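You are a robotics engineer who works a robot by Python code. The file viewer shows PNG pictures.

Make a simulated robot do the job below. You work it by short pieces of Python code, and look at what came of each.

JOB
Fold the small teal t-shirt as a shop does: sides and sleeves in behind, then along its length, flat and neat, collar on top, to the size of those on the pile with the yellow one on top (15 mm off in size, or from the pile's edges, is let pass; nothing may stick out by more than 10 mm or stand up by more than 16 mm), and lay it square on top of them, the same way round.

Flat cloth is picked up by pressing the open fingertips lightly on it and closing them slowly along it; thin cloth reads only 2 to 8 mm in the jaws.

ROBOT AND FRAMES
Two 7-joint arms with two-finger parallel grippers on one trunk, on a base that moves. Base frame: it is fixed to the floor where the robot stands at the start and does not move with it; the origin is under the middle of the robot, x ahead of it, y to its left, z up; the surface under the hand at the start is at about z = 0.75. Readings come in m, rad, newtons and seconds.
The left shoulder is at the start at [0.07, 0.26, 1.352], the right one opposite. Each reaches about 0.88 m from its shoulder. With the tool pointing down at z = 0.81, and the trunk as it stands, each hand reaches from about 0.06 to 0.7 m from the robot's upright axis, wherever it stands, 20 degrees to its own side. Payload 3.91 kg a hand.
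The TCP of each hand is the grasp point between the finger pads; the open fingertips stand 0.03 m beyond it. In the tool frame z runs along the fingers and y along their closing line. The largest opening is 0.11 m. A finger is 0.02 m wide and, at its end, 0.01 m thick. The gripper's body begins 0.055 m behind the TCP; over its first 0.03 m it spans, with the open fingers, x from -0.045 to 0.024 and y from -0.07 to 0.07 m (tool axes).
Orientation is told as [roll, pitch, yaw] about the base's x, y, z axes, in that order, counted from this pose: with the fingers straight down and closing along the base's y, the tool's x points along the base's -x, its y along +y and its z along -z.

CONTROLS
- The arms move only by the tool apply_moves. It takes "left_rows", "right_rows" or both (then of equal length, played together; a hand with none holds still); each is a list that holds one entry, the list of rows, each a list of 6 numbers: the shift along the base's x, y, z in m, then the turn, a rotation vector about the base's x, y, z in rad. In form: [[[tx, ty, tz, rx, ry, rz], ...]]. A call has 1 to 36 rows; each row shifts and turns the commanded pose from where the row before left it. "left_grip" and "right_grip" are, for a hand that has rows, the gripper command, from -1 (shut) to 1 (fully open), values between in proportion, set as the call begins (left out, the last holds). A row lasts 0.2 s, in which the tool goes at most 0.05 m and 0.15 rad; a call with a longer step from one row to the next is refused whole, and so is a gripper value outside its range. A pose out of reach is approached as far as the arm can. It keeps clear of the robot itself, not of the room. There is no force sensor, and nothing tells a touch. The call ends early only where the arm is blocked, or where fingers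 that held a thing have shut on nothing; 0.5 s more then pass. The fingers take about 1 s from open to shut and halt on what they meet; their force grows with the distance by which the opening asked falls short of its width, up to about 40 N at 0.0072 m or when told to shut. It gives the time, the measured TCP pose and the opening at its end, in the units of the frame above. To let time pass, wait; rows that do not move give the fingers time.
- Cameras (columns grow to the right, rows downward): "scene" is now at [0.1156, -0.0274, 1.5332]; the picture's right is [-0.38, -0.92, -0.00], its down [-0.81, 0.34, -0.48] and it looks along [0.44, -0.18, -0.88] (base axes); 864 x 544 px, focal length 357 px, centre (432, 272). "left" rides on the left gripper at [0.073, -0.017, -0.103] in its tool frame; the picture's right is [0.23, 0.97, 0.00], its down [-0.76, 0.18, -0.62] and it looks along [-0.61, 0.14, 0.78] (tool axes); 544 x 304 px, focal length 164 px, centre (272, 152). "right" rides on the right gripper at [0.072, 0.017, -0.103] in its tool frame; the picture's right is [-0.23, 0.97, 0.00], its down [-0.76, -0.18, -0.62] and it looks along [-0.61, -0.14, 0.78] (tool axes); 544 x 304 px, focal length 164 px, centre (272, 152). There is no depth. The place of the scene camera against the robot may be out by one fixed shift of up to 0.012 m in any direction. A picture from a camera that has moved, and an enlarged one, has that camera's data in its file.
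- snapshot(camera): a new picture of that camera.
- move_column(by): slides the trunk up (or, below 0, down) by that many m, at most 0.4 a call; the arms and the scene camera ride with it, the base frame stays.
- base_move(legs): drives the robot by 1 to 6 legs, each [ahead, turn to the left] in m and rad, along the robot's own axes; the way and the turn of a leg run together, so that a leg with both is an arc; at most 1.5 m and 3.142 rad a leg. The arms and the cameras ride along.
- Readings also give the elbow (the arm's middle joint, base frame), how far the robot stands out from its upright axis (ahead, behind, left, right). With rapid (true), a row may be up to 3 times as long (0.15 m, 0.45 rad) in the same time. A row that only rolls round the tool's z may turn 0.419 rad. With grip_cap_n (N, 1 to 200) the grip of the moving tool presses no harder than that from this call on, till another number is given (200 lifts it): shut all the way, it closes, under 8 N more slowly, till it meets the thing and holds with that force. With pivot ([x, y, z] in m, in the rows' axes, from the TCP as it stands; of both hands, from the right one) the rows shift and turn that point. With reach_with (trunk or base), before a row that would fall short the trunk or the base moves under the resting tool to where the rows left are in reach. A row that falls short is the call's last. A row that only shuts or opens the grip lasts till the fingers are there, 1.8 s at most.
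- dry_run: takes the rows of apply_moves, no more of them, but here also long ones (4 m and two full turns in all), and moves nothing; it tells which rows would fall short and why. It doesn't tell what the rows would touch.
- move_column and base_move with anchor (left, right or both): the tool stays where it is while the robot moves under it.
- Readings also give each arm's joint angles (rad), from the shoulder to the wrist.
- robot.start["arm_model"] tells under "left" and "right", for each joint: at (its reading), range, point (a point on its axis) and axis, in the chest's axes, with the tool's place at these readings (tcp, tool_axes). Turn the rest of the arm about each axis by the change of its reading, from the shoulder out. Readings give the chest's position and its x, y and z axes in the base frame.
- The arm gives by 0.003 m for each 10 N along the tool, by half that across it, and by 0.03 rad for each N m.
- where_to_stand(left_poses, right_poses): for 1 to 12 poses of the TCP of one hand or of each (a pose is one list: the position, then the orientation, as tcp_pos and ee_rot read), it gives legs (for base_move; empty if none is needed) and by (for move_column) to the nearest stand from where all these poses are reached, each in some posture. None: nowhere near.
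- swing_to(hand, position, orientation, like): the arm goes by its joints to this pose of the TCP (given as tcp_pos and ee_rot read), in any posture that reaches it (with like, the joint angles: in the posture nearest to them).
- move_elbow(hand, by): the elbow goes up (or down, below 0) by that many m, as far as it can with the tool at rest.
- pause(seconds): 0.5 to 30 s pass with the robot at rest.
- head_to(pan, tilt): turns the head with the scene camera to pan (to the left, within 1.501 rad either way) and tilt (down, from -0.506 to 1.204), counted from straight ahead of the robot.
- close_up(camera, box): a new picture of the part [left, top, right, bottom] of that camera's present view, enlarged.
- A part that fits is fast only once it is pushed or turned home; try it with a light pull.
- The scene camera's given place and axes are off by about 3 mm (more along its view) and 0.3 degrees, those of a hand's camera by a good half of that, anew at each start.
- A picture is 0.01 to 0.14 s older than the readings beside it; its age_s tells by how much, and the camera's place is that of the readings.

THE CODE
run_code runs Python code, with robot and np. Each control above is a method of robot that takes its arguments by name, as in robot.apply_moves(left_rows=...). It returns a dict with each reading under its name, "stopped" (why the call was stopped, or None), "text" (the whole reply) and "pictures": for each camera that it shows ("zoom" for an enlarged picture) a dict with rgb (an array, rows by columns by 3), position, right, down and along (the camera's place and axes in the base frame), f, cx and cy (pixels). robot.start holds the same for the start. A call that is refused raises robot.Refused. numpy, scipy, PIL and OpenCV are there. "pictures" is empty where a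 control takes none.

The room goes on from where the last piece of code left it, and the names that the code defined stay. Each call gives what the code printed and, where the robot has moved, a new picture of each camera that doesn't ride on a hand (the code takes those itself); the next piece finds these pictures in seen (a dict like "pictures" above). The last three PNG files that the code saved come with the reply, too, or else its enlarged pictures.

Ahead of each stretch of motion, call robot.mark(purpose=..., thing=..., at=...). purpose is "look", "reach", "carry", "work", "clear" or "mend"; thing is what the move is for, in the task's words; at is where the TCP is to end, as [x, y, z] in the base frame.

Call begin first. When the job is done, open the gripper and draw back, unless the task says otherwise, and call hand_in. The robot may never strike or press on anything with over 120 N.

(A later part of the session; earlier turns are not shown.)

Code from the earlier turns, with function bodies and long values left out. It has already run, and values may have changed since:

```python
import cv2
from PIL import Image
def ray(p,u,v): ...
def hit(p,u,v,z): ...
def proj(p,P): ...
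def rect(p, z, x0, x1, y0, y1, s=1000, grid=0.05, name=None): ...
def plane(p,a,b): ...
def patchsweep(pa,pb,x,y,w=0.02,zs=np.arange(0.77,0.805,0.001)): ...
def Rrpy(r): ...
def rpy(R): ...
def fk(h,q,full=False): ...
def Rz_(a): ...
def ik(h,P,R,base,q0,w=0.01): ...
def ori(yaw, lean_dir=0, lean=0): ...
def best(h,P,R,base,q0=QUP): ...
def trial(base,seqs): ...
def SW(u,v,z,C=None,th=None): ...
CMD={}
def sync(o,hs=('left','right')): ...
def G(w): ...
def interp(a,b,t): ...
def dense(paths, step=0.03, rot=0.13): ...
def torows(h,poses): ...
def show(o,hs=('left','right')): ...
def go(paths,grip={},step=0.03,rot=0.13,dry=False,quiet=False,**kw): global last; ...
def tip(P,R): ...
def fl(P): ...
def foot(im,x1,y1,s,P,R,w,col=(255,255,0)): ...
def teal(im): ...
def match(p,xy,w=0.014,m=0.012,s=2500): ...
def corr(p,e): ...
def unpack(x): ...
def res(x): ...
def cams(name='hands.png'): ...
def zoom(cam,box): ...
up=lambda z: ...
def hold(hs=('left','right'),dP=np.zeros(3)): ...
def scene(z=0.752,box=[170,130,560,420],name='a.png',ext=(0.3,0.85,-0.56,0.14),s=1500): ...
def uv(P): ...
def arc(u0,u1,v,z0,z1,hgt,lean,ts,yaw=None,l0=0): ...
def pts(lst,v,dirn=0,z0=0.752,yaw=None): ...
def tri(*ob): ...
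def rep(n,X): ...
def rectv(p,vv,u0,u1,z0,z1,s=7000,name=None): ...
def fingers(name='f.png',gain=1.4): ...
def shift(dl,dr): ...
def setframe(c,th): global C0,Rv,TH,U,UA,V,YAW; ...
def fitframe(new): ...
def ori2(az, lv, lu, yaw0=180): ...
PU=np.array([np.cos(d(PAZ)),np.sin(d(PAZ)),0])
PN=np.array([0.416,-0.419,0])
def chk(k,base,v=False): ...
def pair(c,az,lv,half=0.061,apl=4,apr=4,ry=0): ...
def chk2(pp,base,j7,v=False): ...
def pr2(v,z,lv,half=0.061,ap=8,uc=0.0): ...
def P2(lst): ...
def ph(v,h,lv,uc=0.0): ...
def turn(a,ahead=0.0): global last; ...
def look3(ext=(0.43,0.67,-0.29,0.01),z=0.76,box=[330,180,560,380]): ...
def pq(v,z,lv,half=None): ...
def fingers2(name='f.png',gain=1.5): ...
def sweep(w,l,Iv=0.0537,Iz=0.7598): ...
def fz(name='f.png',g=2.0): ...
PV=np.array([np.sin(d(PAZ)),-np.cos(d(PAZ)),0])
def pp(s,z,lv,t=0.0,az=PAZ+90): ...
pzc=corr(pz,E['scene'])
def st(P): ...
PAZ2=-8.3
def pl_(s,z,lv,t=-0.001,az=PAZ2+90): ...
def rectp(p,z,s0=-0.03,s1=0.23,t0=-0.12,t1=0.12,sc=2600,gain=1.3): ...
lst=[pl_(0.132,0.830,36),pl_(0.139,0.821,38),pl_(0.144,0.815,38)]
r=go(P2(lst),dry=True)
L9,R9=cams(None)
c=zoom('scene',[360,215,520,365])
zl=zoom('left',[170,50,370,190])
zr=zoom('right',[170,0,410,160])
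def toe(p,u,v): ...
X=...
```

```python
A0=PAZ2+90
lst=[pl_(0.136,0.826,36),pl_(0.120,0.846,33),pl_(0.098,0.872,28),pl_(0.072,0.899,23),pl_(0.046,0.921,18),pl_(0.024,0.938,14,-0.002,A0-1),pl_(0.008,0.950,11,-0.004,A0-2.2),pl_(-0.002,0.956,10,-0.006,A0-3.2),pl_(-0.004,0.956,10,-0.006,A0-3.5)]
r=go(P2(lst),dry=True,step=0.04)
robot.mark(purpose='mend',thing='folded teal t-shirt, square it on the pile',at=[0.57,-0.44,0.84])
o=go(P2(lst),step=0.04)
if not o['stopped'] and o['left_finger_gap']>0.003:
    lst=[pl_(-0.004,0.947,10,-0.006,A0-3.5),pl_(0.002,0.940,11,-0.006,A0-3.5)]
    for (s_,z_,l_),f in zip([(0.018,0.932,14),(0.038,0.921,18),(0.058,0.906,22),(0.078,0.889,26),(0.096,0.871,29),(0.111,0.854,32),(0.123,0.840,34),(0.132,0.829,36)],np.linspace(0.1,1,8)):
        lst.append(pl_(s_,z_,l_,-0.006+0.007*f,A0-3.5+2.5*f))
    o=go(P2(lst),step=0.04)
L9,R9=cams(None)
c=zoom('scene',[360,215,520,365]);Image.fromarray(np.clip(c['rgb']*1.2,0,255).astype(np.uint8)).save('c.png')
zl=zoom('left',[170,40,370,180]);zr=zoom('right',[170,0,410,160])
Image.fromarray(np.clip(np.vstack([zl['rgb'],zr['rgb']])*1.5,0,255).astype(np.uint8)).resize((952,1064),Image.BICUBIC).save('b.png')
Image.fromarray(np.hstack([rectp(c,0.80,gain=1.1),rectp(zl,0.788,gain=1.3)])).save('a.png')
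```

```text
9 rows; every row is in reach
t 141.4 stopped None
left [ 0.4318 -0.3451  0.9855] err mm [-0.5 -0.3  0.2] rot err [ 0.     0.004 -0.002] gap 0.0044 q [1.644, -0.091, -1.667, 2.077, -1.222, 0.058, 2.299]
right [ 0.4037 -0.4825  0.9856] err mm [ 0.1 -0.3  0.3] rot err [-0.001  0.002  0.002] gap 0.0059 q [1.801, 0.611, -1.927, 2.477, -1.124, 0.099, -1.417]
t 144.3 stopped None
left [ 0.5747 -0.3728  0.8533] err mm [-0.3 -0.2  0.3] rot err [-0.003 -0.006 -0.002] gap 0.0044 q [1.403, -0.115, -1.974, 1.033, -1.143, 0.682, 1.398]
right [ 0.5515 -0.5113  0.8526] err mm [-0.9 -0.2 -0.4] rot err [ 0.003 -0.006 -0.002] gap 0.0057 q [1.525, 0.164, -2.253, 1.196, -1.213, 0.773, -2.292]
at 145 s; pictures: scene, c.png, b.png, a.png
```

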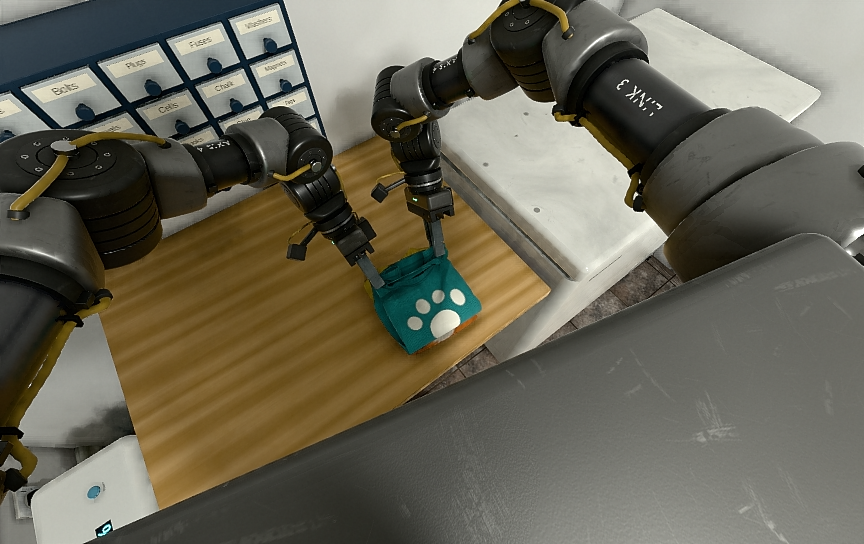

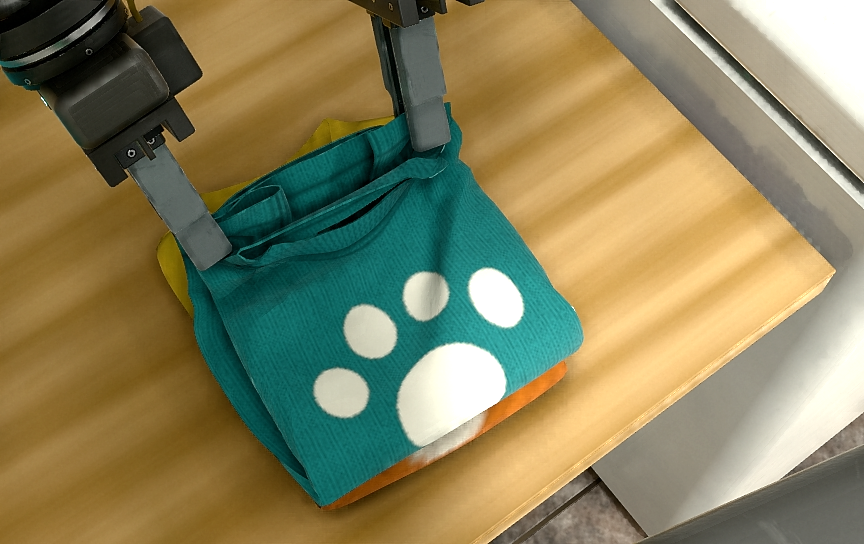

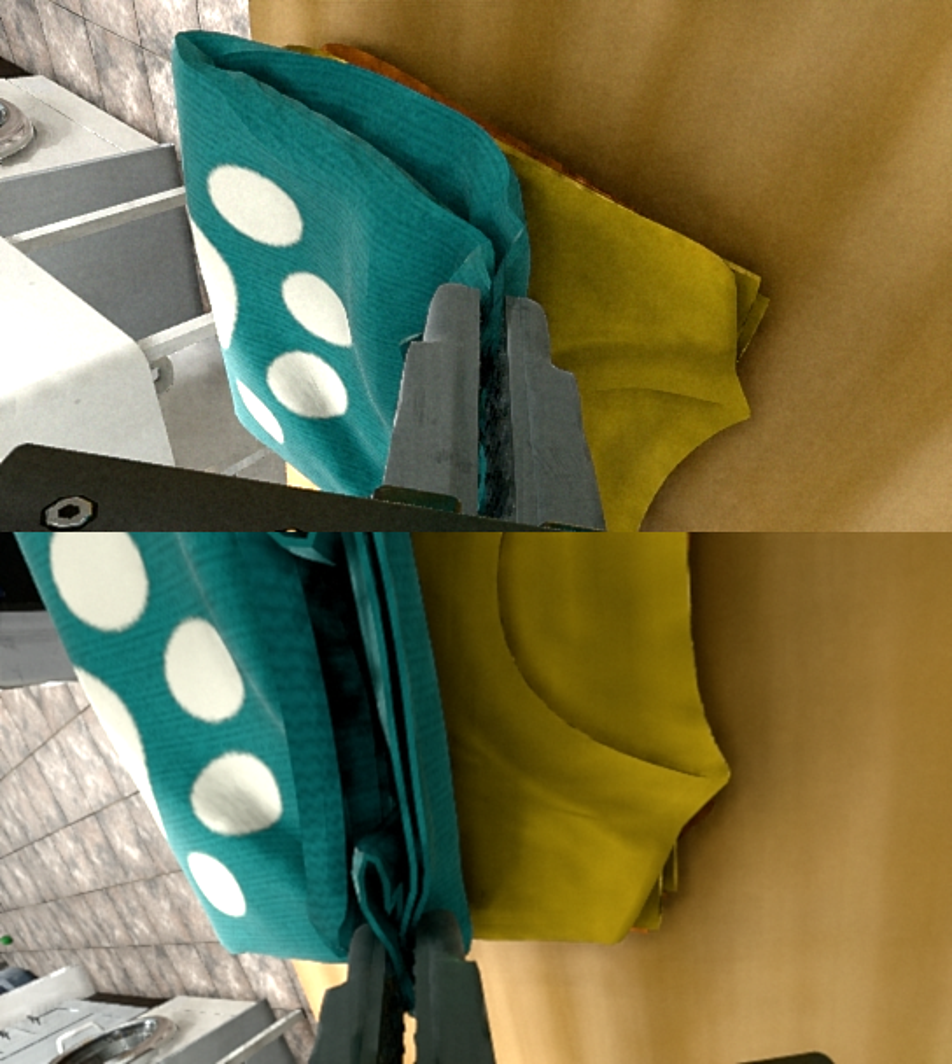

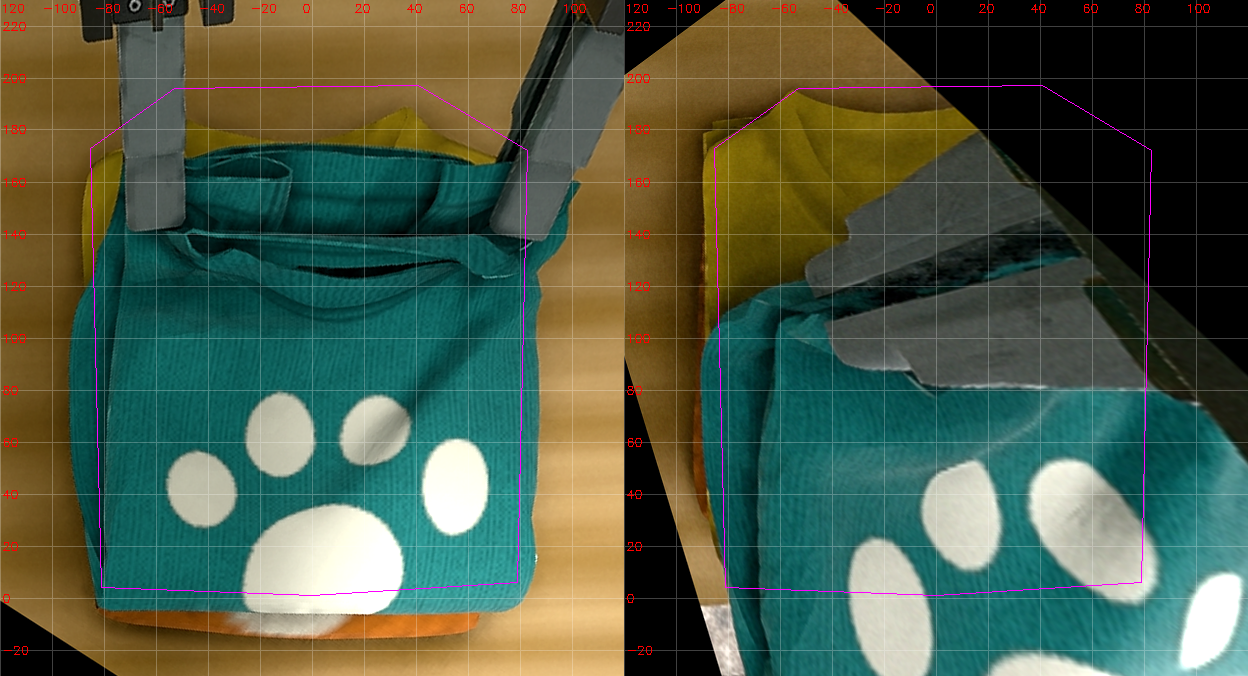

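```python
robot.mark(purpose='carry',thing='folded teal t-shirt, onto the pile',at=[0.577,-0.442,0.839])
o=go(P2([pl_(0.139,0.821,38,0.001,A0-0.8),pl_(0.145,0.815,38,0.001,A0-0.5)]))
c=zoom('scene',[360,215,520,365]);A=rectp(c,0.80,gain=1.1)
lst=[pl_(s_,z_,l_,0.001,A0-0.5) for s_,z_,l_ in [(0.147,0.8135,38),(0.152,0.812,38),(0.162,0.812,37),(0.175,0.813,35),(0.189,0.817,32),(0.203,0.830,27),(0.212,0.850,22)]]
r=go(P2(lst),dry=True)
if 'every row' in r['text']:
    robot.mark(purpose='clear',thing='folded teal t-shirt',at=fl((lst[-1]['left'][0]+lst[-1]['right'][0])/2))
    o=go(P2(lst),grip={'left':0.022,'right':0.022})
L9,R9=cams()
c=zoom('scene',[360,215,520,365]);Image.fromarray(np.clip(c['rgb']*1.2,0,255).astype(np.uint8)).save('c.png')
Image.fromarray(np.hstack([A,rectp(c,0.80,gain=1.1)])).save('a.png')
```

```text
t 145.4 stopped None
left [ 0.5879 -0.3748  0.839 ] err mm [-0.2 -0.4  0.6] rot err [ 0.     0.002 -0.001] gap 0.0044 q [1.382, -0.19, -2.091, 0.84, -1.136, 0.845, 1.309]
right [ 0.5663 -0.5125  0.8388] err mm [-0.4  0.6  0.4] rot err [ 0.     0.001 -0.001] gap 0.0057 q [1.487, 0.042, -2.395, 0.983, -1.222, 0.939, -2.41]
7 rows; every row is in reach
t 147.9 stopped None
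left [ 0.6468 -0.3828  0.8778] err mm [-0.6  0.1  0.3] rot err [ 0.002 -0.002 -0.   ] gap 0.0224 q [1.499, -0.12, -1.991, 0.979, -1.136, 0.567, 1.361]
right [ 0.6253 -0.5209  0.8783] err mm [-0.6  0.7  0.8] rot err [-0.    -0.     0.002] gap 0.0217 q [1.599, 0.147, -2.227, 1.119, -1.143, 0.674, -2.309]
at 148 s; pictures: scene, hands.png, c.png, a.png
```

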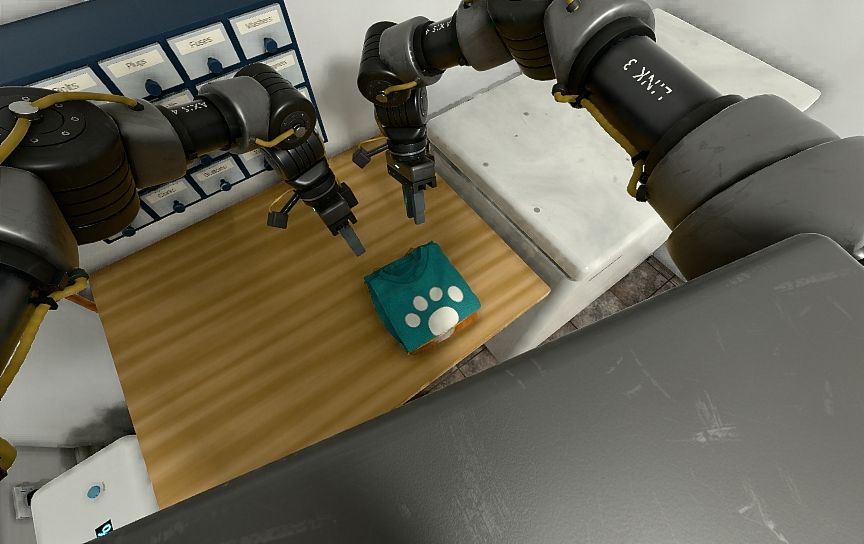

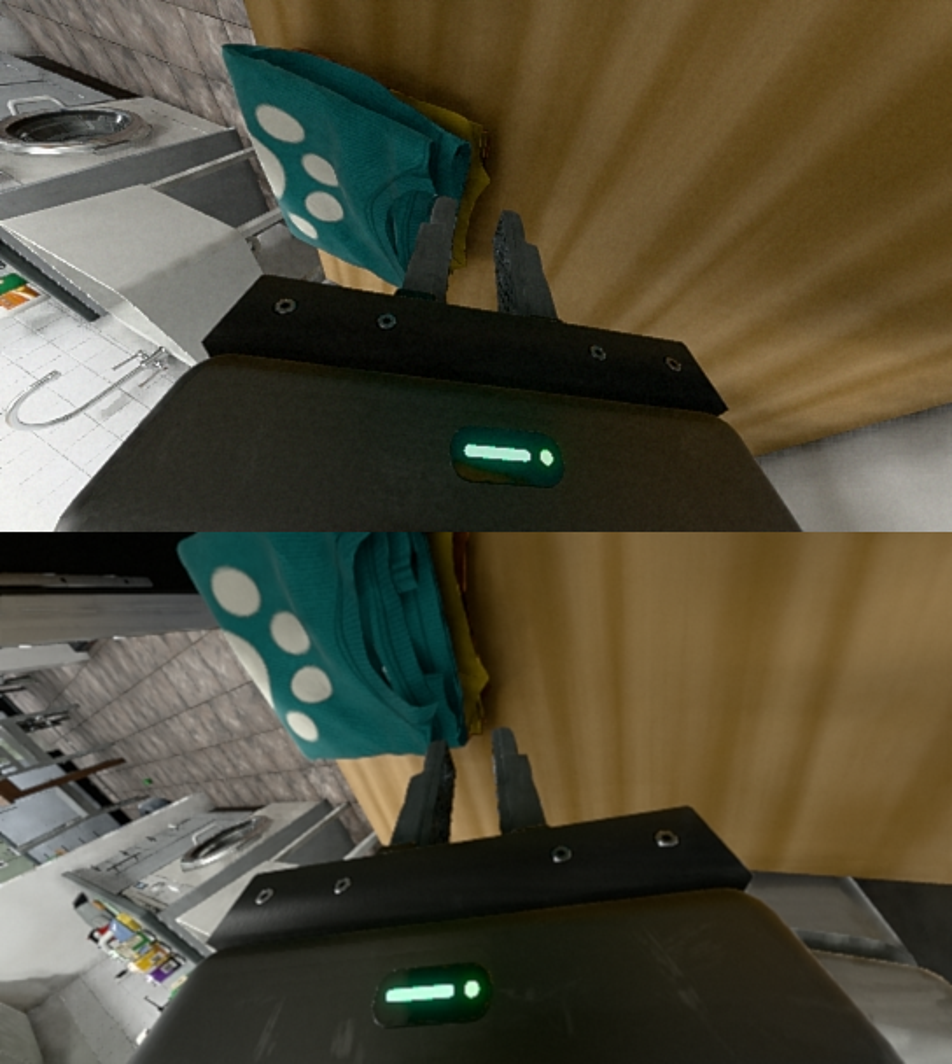

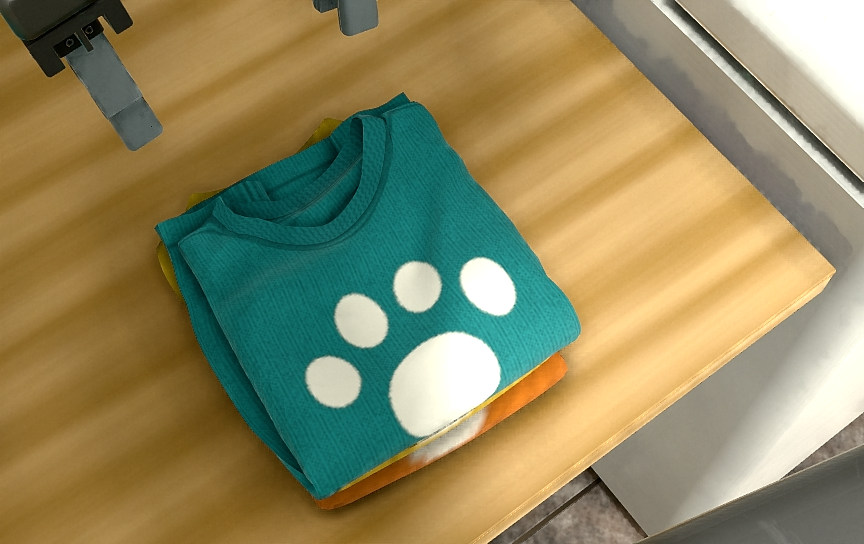

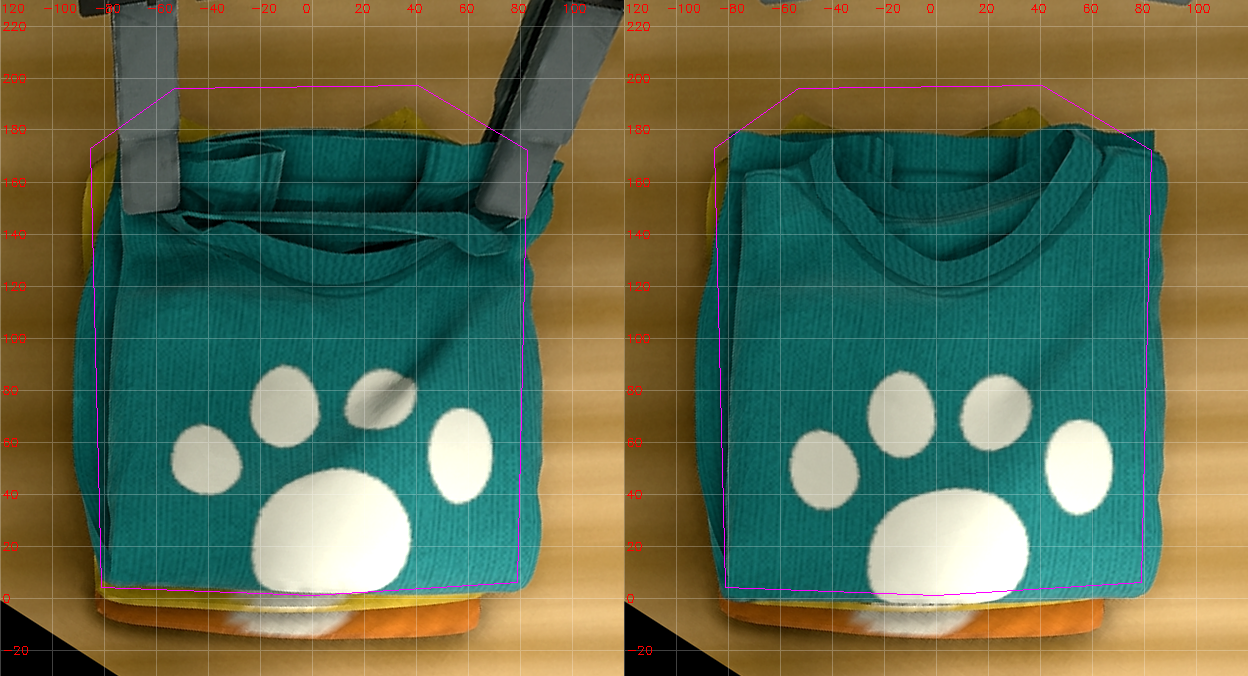

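```python
sc=zoom('scene',[355,225,455,295]);zl=zoom('left',[190,60,290,160]);zr=zoom('right',[180,0,300,130])
Image.fromarray(np.clip(sc['rgb']*1.6,0,255).astype(np.uint8)).save('c.png')
Image.fromarray(np.clip(zl['rgb']*1.9,0,255).astype(np.uint8)).resize((1088,608),Image.BICUBIC).save('a.png')
Image.fromarray(np.clip(zr['rgb']*2.1,0,255).astype(np.uint8)).resize((1088,608),Image.BICUBIC).save('b.png')
for n,p in (('scene',sc),('left',zl),('right',zr)): print(n,st(p['position']),p['position'][2].round(3))
```

```text
scene [-0.169  -0.1446] 1.432
left [ 0.2414 -0.1566] 0.97
right [0.2817 0.014 ] 0.975
at 148 s; pictures: c.png, a.png, b.png
```

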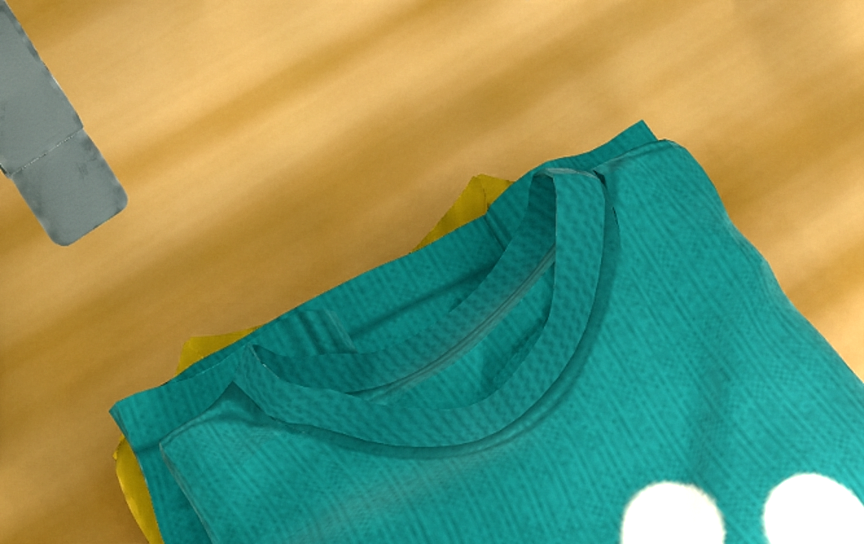

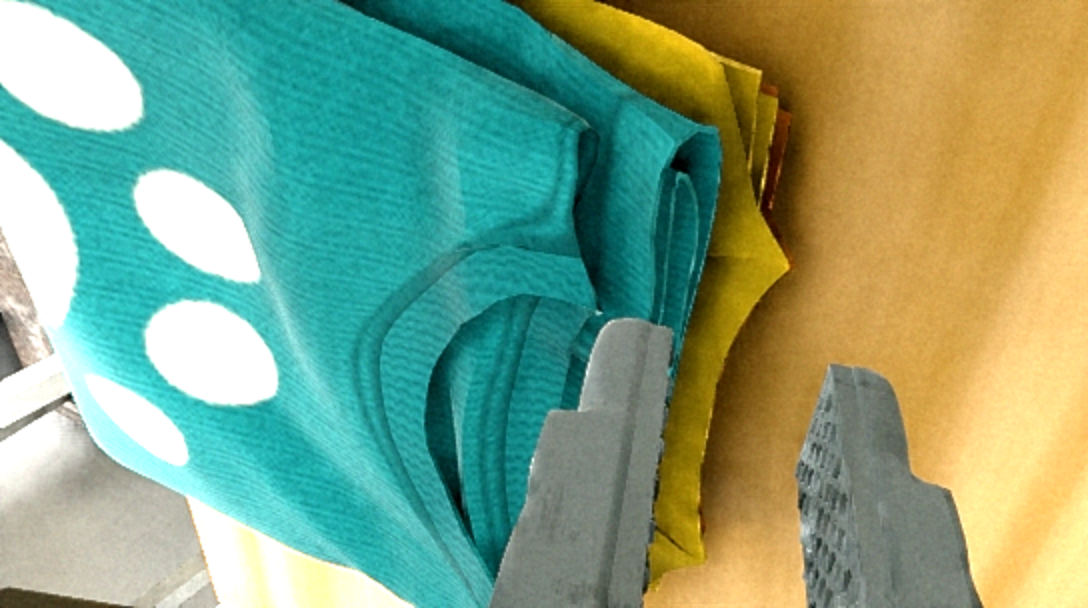

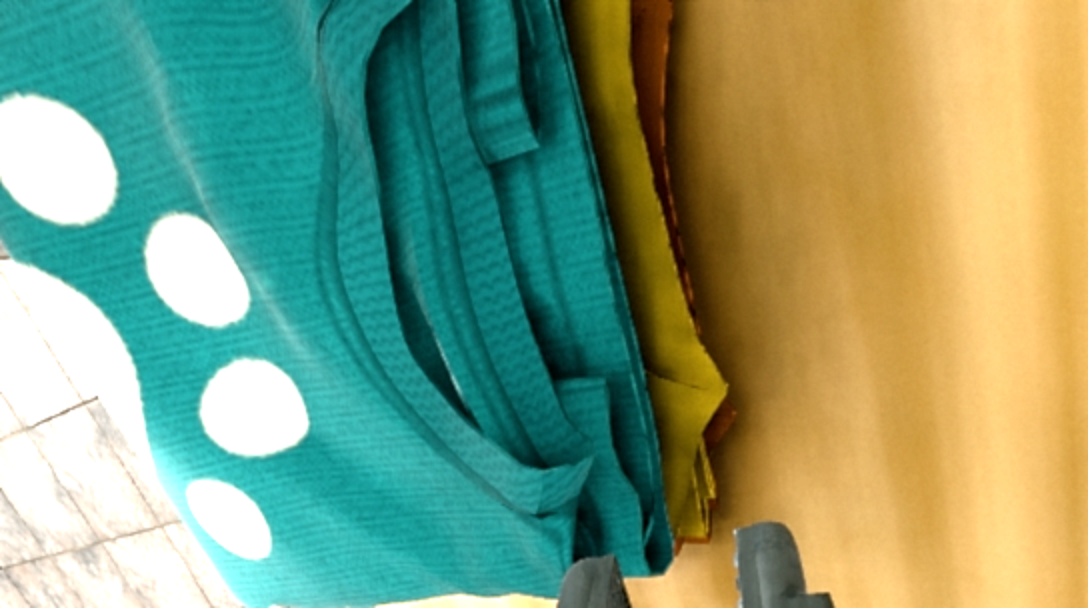

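```python
def T(n,*ob):
    X=tri(*ob);print(n,(st(X[0])*1000).round(0),'z %.4f miss %.1f'%(X[0][2],X[1]*1000));return X[0]
Lh=lambda u,v:(zl,u/2,v/2);Rh=lambda u,v:(zr,u/2,v/2)
T('collar tip L',(sc,254,346),Lh(598,310))
T('collar tip R',(sc,553,171),Rh(592,459))
T('shoulder L',(sc,160,444),Lh(586,125))
T('hem corner L',(sc,111,409),Lh(714,128))
T('hem corner R',(sc,642,121),Rh(668,570))
T('hem flap L',(sc,323,310),Rh(538,148))
T('yellow tip L',(sc,190,337),Lh(790,267))
T('yellow tip R',(sc,478,175),Rh(728,386))
T('yellow tip R',(sc,478,175),Lh(704,560))
T('toe1',(c,333,382),Rh(52,158))
T('toe2',(c,361,320),Lh(197,226),Rh(197,269))
T('toe3',(c,417,287),Lh(211,352),Rh(254,407))
T('toe4',(c,487,287),Lh(137,419),Rh(229,518))
T('neck front',(sc,452,408),Rh(388,268))
T('neck back',(sc,420,330),Rh(520,295))
```

```text
collar tip L [169. -41.] z 0.8111 miss 0.5
collar tip R [173.  50.] z 0.8115 miss 1.3
shoulder L [159. -74.] z 0.8068 miss 0.5
hem corner L [180. -79.] z 0.7974 miss 0.4
hem corner R [179.  83.] z 0.8004 miss 0.3
hem flap L [175. -17.] z 0.7995 miss 2.0
yellow tip L [197. -50.] z 0.7803 miss 0.7
yellow tip R [199.  42.] z 0.7817 miss 0.2
yellow tip R [198.  41.] z 0.7825 miss 0.9
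toe1 [ 43. -46.] z 0.8169 miss 0.0
toe2 [ 66. -16.] z 0.8104 miss 1.2
toe3 [66. 19.] z 0.8127 miss 1.0
toe4 [43. 48.] z 0.8214 miss 0.3
neck front [128.  -4.] z 0.8064 miss 2.2
neck back [157.   6.] z 0.7962 miss 5.1
at 148 s; pictures: none, as the robot has not moved
```

```python
def pw(s,z,lv,t=0.0,half=0.065): return pair(PN+s*PU+t*PV+up(z),A0,lv,half,8,8,180)
lst=[pw(0.195,0.850,17),pw(0.170,0.843,10),pw(0.148,0.828,4),pw(0.140,0.812,0),pw(0.140,0.802,0),pw(0.140,0.796,0)]
r=go(P2(lst),dry=True)
robot.mark(purpose='mend',thing='folded teal t-shirt, draw collar half to the pile\'s length',at=fl((lst[-1]['left'][0]+lst[-1]['right'][0])/2))
o=go(P2(lst),grip={'left':0.0,'right':0.0})
def view(z=0.80):
    c=zoom('scene',[360,215,520,365]);Image.fromarray(np.clip(c['rgb']*1.2,0,255).astype(np.uint8)).save('c.png')
    Image.fromarray(rectp(c,z,gain=1.1)).save('a.png');return c
c=view();a,b=fingers2()
```

```text
6 rows; every row is in reach
t 149.6 stopped None
left [ 0.5635 -0.3708  0.828 ] err mm [-1.  -0.   2.3] rot err [-0.004 -0.006  0.001] gap 0.0 q [1.422, -0.054, -1.965, 1.587, -1.047, -0.192, 1.792]
right [ 0.544  -0.5071  0.8282] err mm [-0.5  0.6  2.5] rot err [-0.004  0.001 -0.   ] gap 0.0 q [1.511, 0.468, -2.101, 1.824, -0.915, -0.127, -2.016]
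at 150 s; pictures: scene, c.png, a.png, f.png
```

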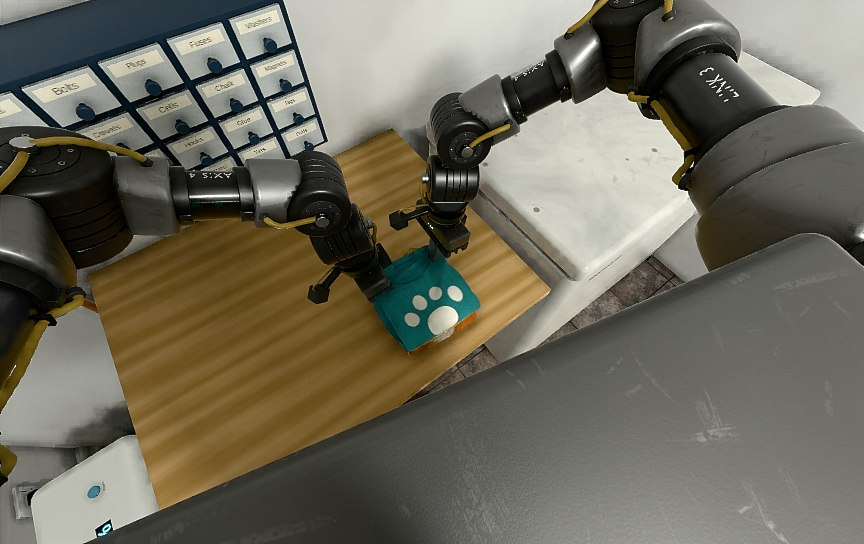

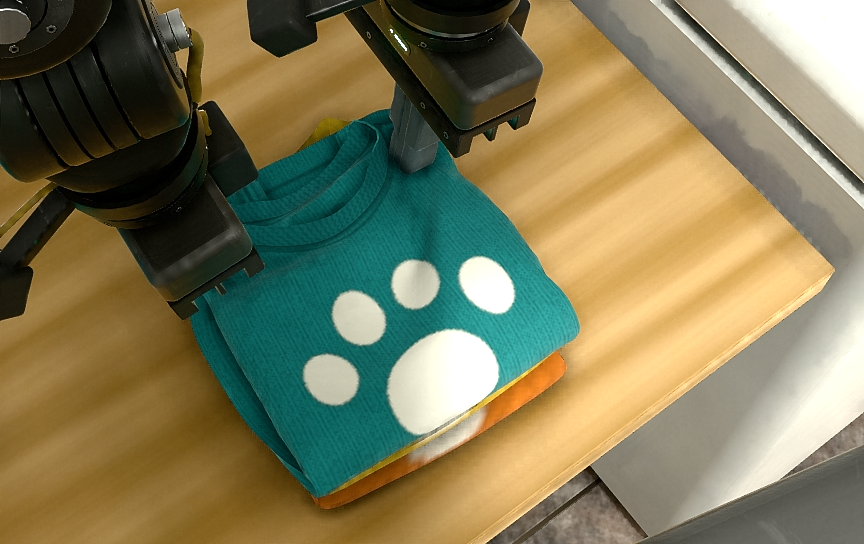

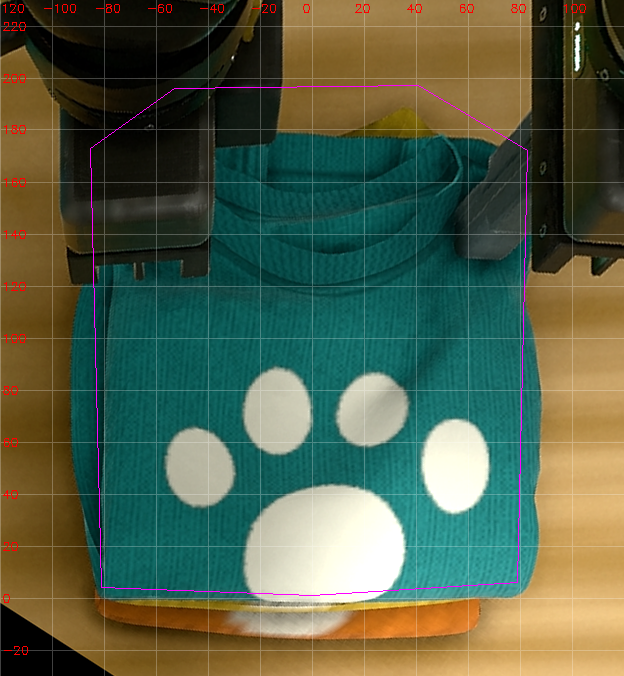

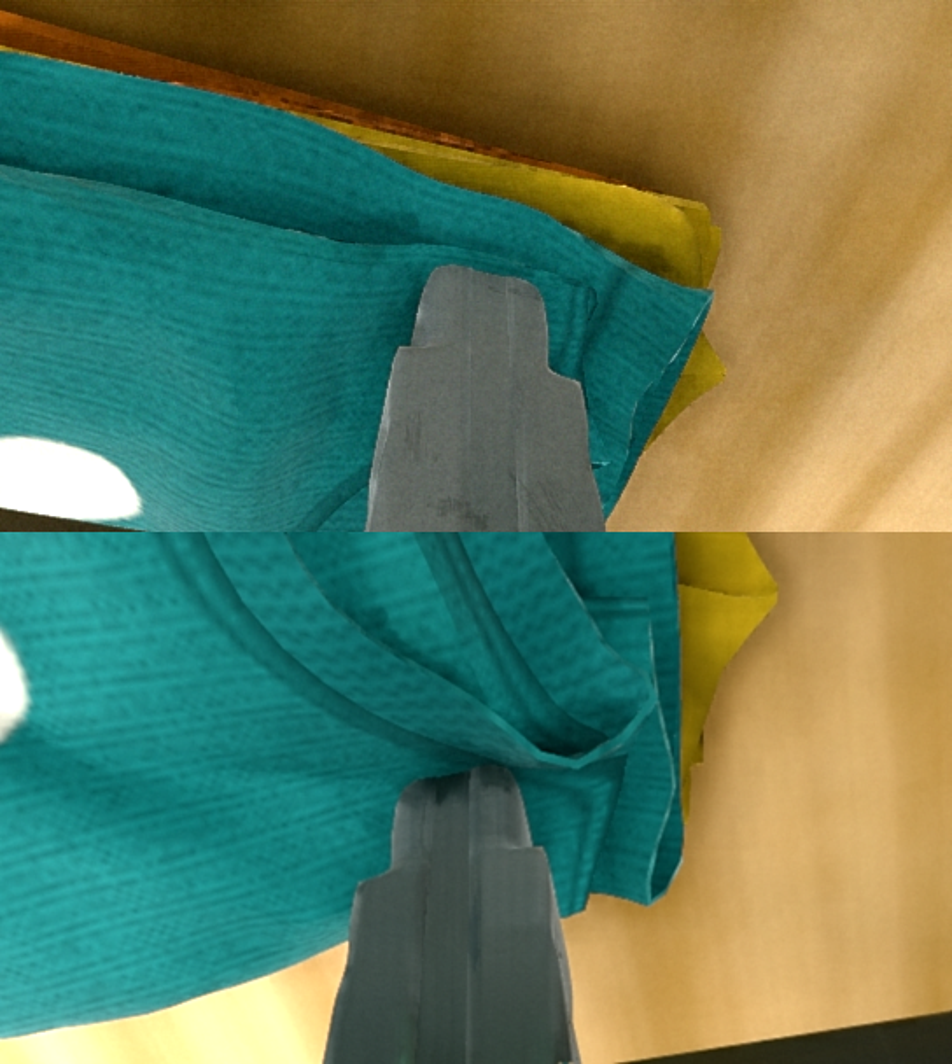

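```python
o=go(P2([pw(0.140,0.7992,0),pw(0.144,0.7992,0),pw(0.149,0.7992,0)]))
c=view();a,b=fingers2()
```

```text
t 151.3 stopped None
left [ 0.5732 -0.3716  0.8292] err mm [-0.2  0.5  0.3] rot err [-0.002 -0.002 -0.001] gap 0.0 q [1.428, -0.047, -1.962, 1.564, -1.047, -0.171, 1.766]
right [ 0.5528 -0.5086  0.83  ] err mm [-0.7  0.4  1.1] rot err [-0.003  0.002 -0.   ] gap 0.0 q [1.517, 0.459, -2.096, 1.796, -0.92, -0.103, -2.028]
at 154 s; pictures: scene, c.png, a.png, f.png
```

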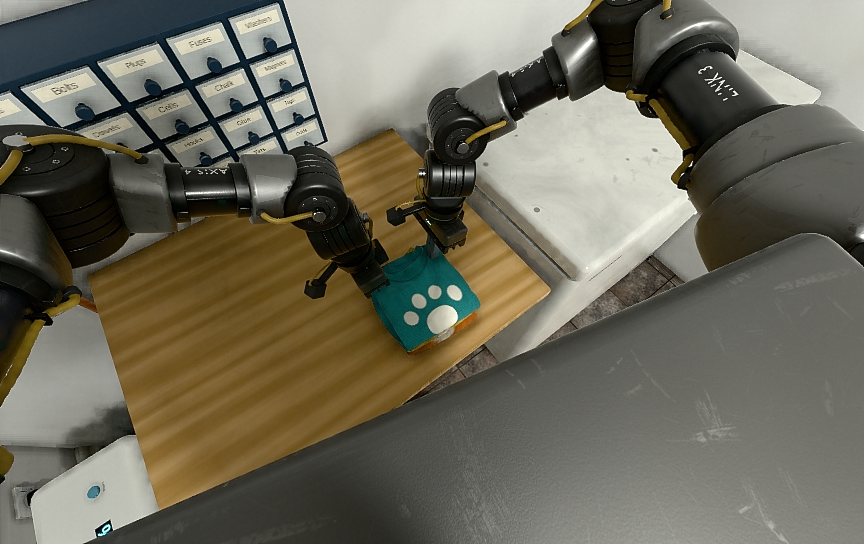

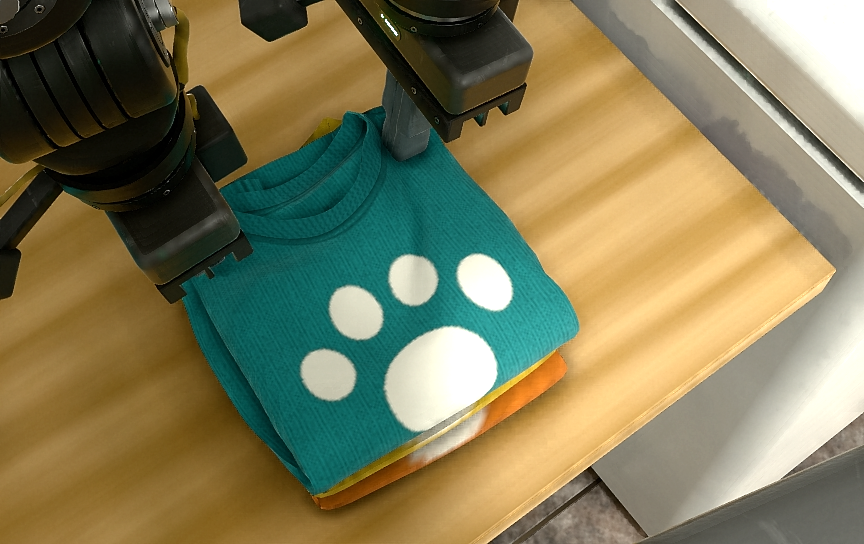

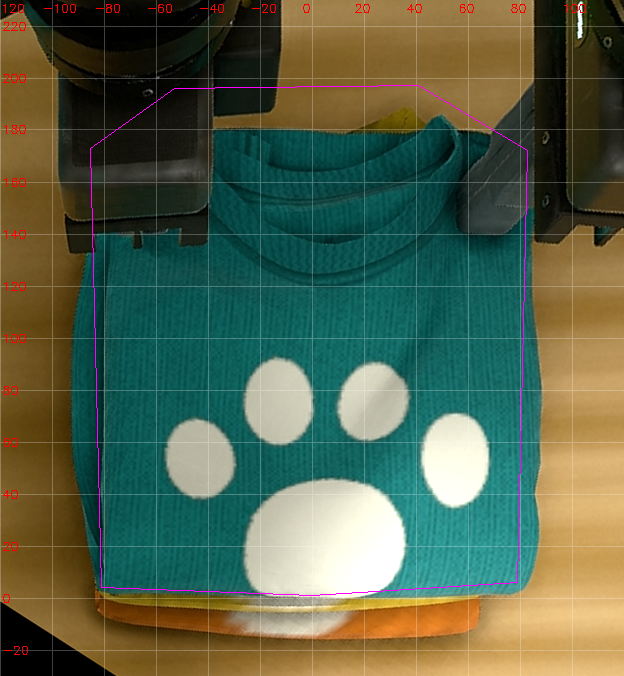

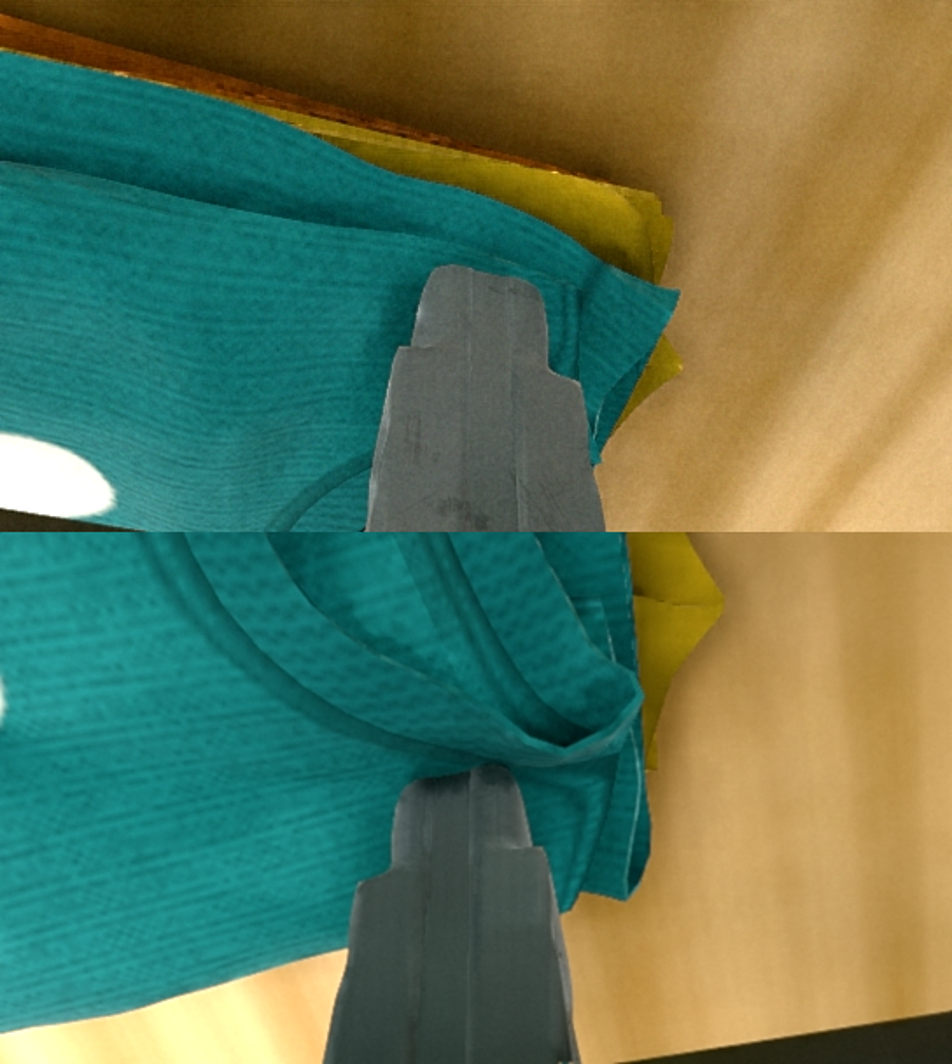

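```python
import inspect
print(CMD)
view(0.81)
```

```text
{'left': (array([ 0.57342521, -0.37205844,  0.82890804]), array([[ 1.42951336e-01,  9.89525789e-01, -2.00905001e-02],
       [ 9.79895792e-01, -1.44356201e-01, -1.37715373e-01],
       [-1.39173101e-01,  1.70437893e-17, -9.90268069e-01]])), 'right': (array([ 0.55345347, -0.50895971,  0.82890804]), array([[ 1.42951336e-01,  9.89525789e-01,  2.00905001e-02],
       [ 9.79895792e-01, -1.44356201e-01,  1.37715373e-01],
       [ 1.39173101e-01, -1.70437893e-17, -9.90268069e-01]]))}
at 154 s; pictures: c.png, a.png
```

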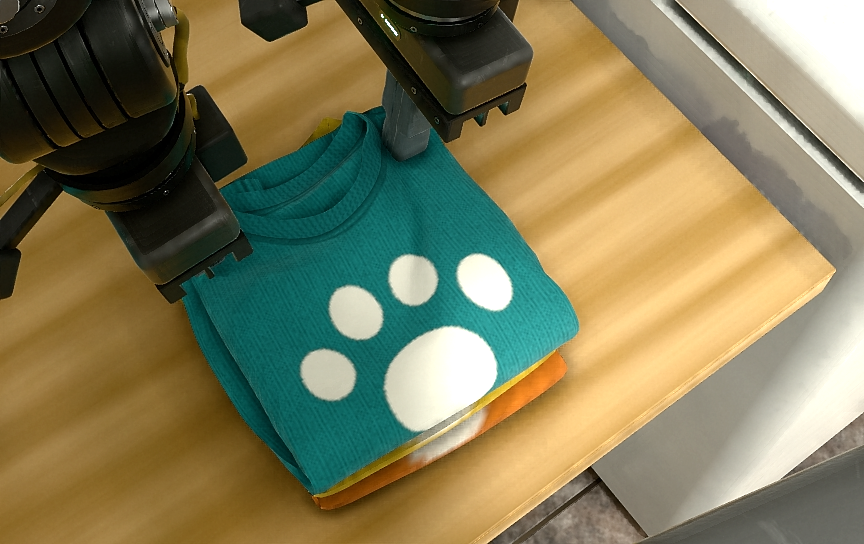

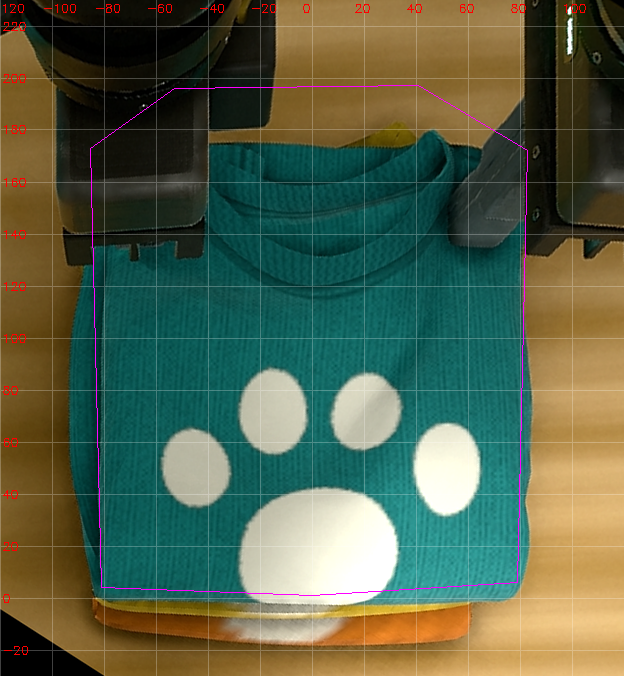

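```python
robot.mark(purpose="mend",thing="small teal t-shirt",at=[float(x) for x in pw(0.160,0.7995,0)['left'][0]])
o=go(P2([pw(0.154,0.7995,0),pw(0.160,0.7995,0)]))
c=view(0.81)
```

```text
t 154.8 stopped None
left [ 0.5843 -0.3725  0.8291] err mm [-0.   1.1 -0.1] rot err [-0.002 -0.002 -0.   ] gap 0.0 q [1.443, -0.047, -1.981, 1.534, -1.023, -0.14, 1.742]
right [ 0.5637 -0.5101  0.83  ] err mm [-0.6  0.4  0.8] rot err [-0.003  0.003  0.   ] gap 0.0 q [1.517, 0.445, -2.093, 1.752, -0.92, -0.075, -2.049]
at 156 s; pictures: scene, c.png, a.png
```

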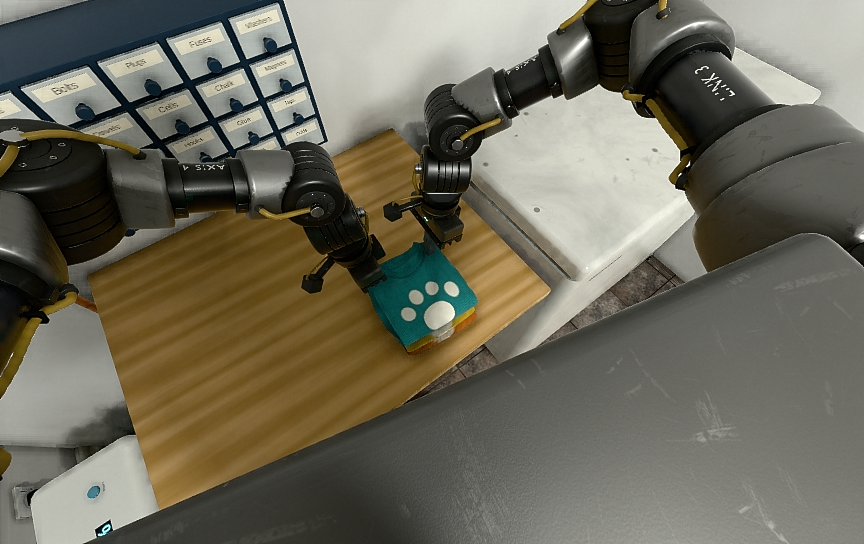

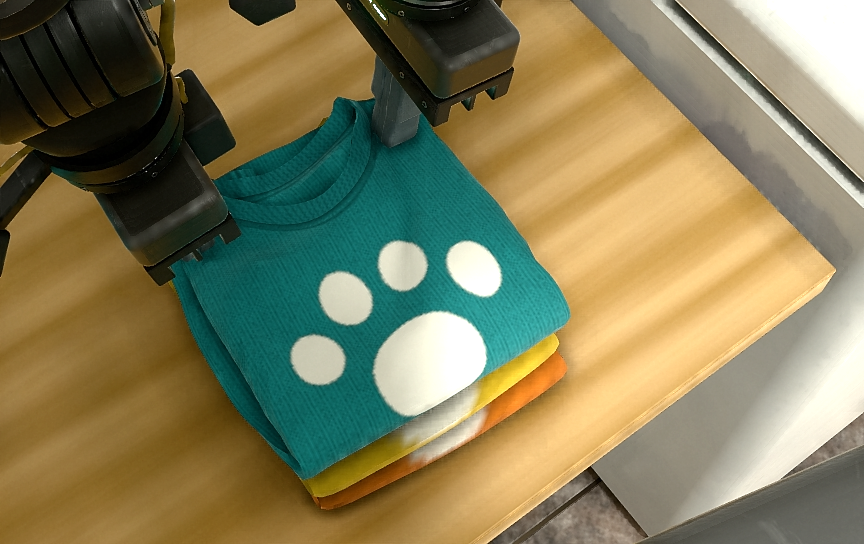

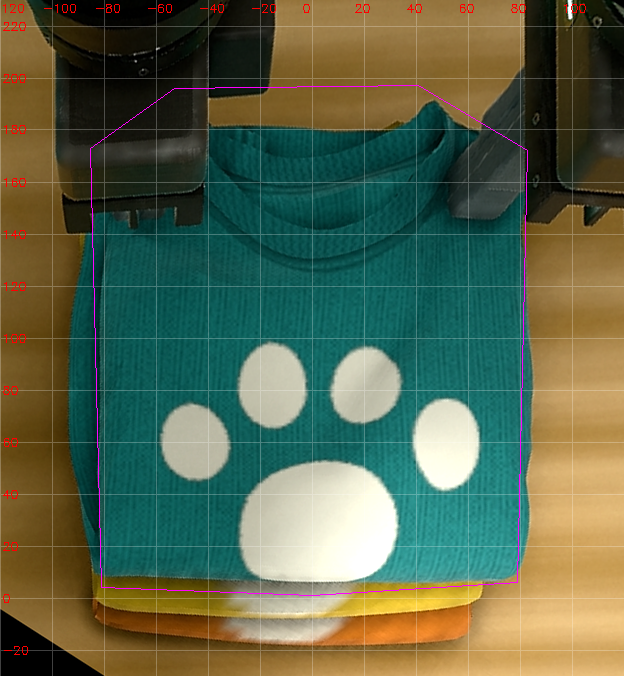

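```python
L,R=cams()
a=zoom('left',[150,60,450,260]);b=zoom('right',[100,60,400,260])
Image.fromarray(np.clip(a['rgb']*1.4,0,255).astype(np.uint8)).save('l.png')
Image.fromarray(np.clip(b['rgb']*1.4,0,255).astype(np.uint8)).save('r.png')
print(L['position'],R['position'],st(L['position']),st(R['position']))
```

```text
[ 0.57898619 -0.28338534  0.92053068] [ 0.59097145 -0.45606762  0.94137263] [ 0.1417 -0.1577] [0.1785 0.0114]
at 161 s; pictures: hands.png, l.png, r.png
```

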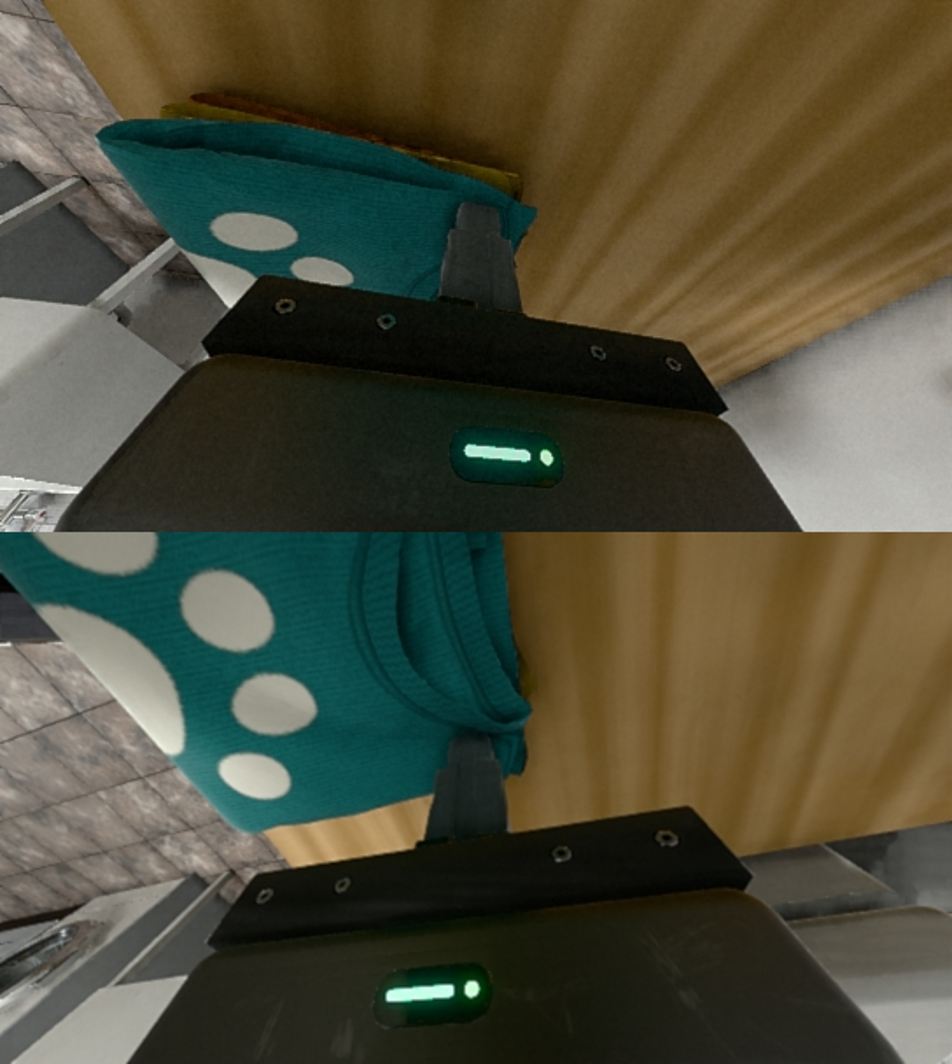

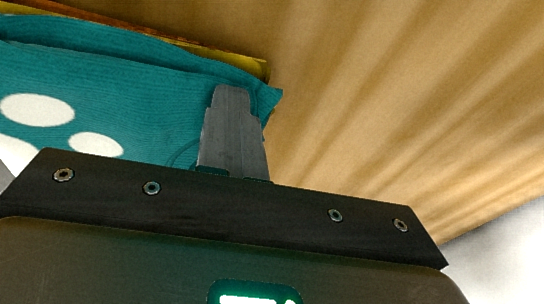

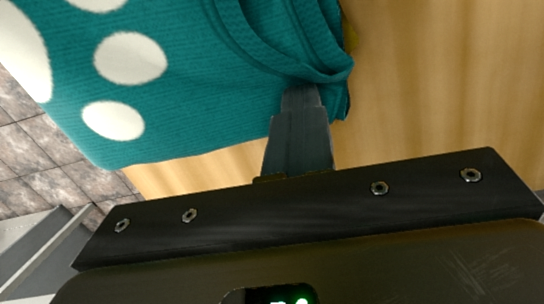

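```python
a=zoom('left',[40,35,190,125]);a2=zoom('left',[180,60,330,150]);
Image.fromarray(np.clip(np.vstack([a['rgb'],a2['rgb']])*1.7,0,255).astype(np.uint8)).resize((1088,1216),Image.BICUBIC).save('l.png')
print(a['rgb'].shape)
c=zoom('scene',[360,225,510,365]);print(c['rgb'].shape)
Image.fromarray(np.clip(c['rgb']*1.2,0,255).astype(np.uint8)).save('c.png')
b=zoom('right',[0,0,340,190]);
Image.fromarray(np.clip(b['rgb']*1.5,0,255).astype(np.uint8)).resize((1088,608),Image.BICUBIC).save('r.png')
```

```text
(304, 544, 3)
(544, 864, 3)
at 162 s; pictures: l.png, c.png, r.png
```

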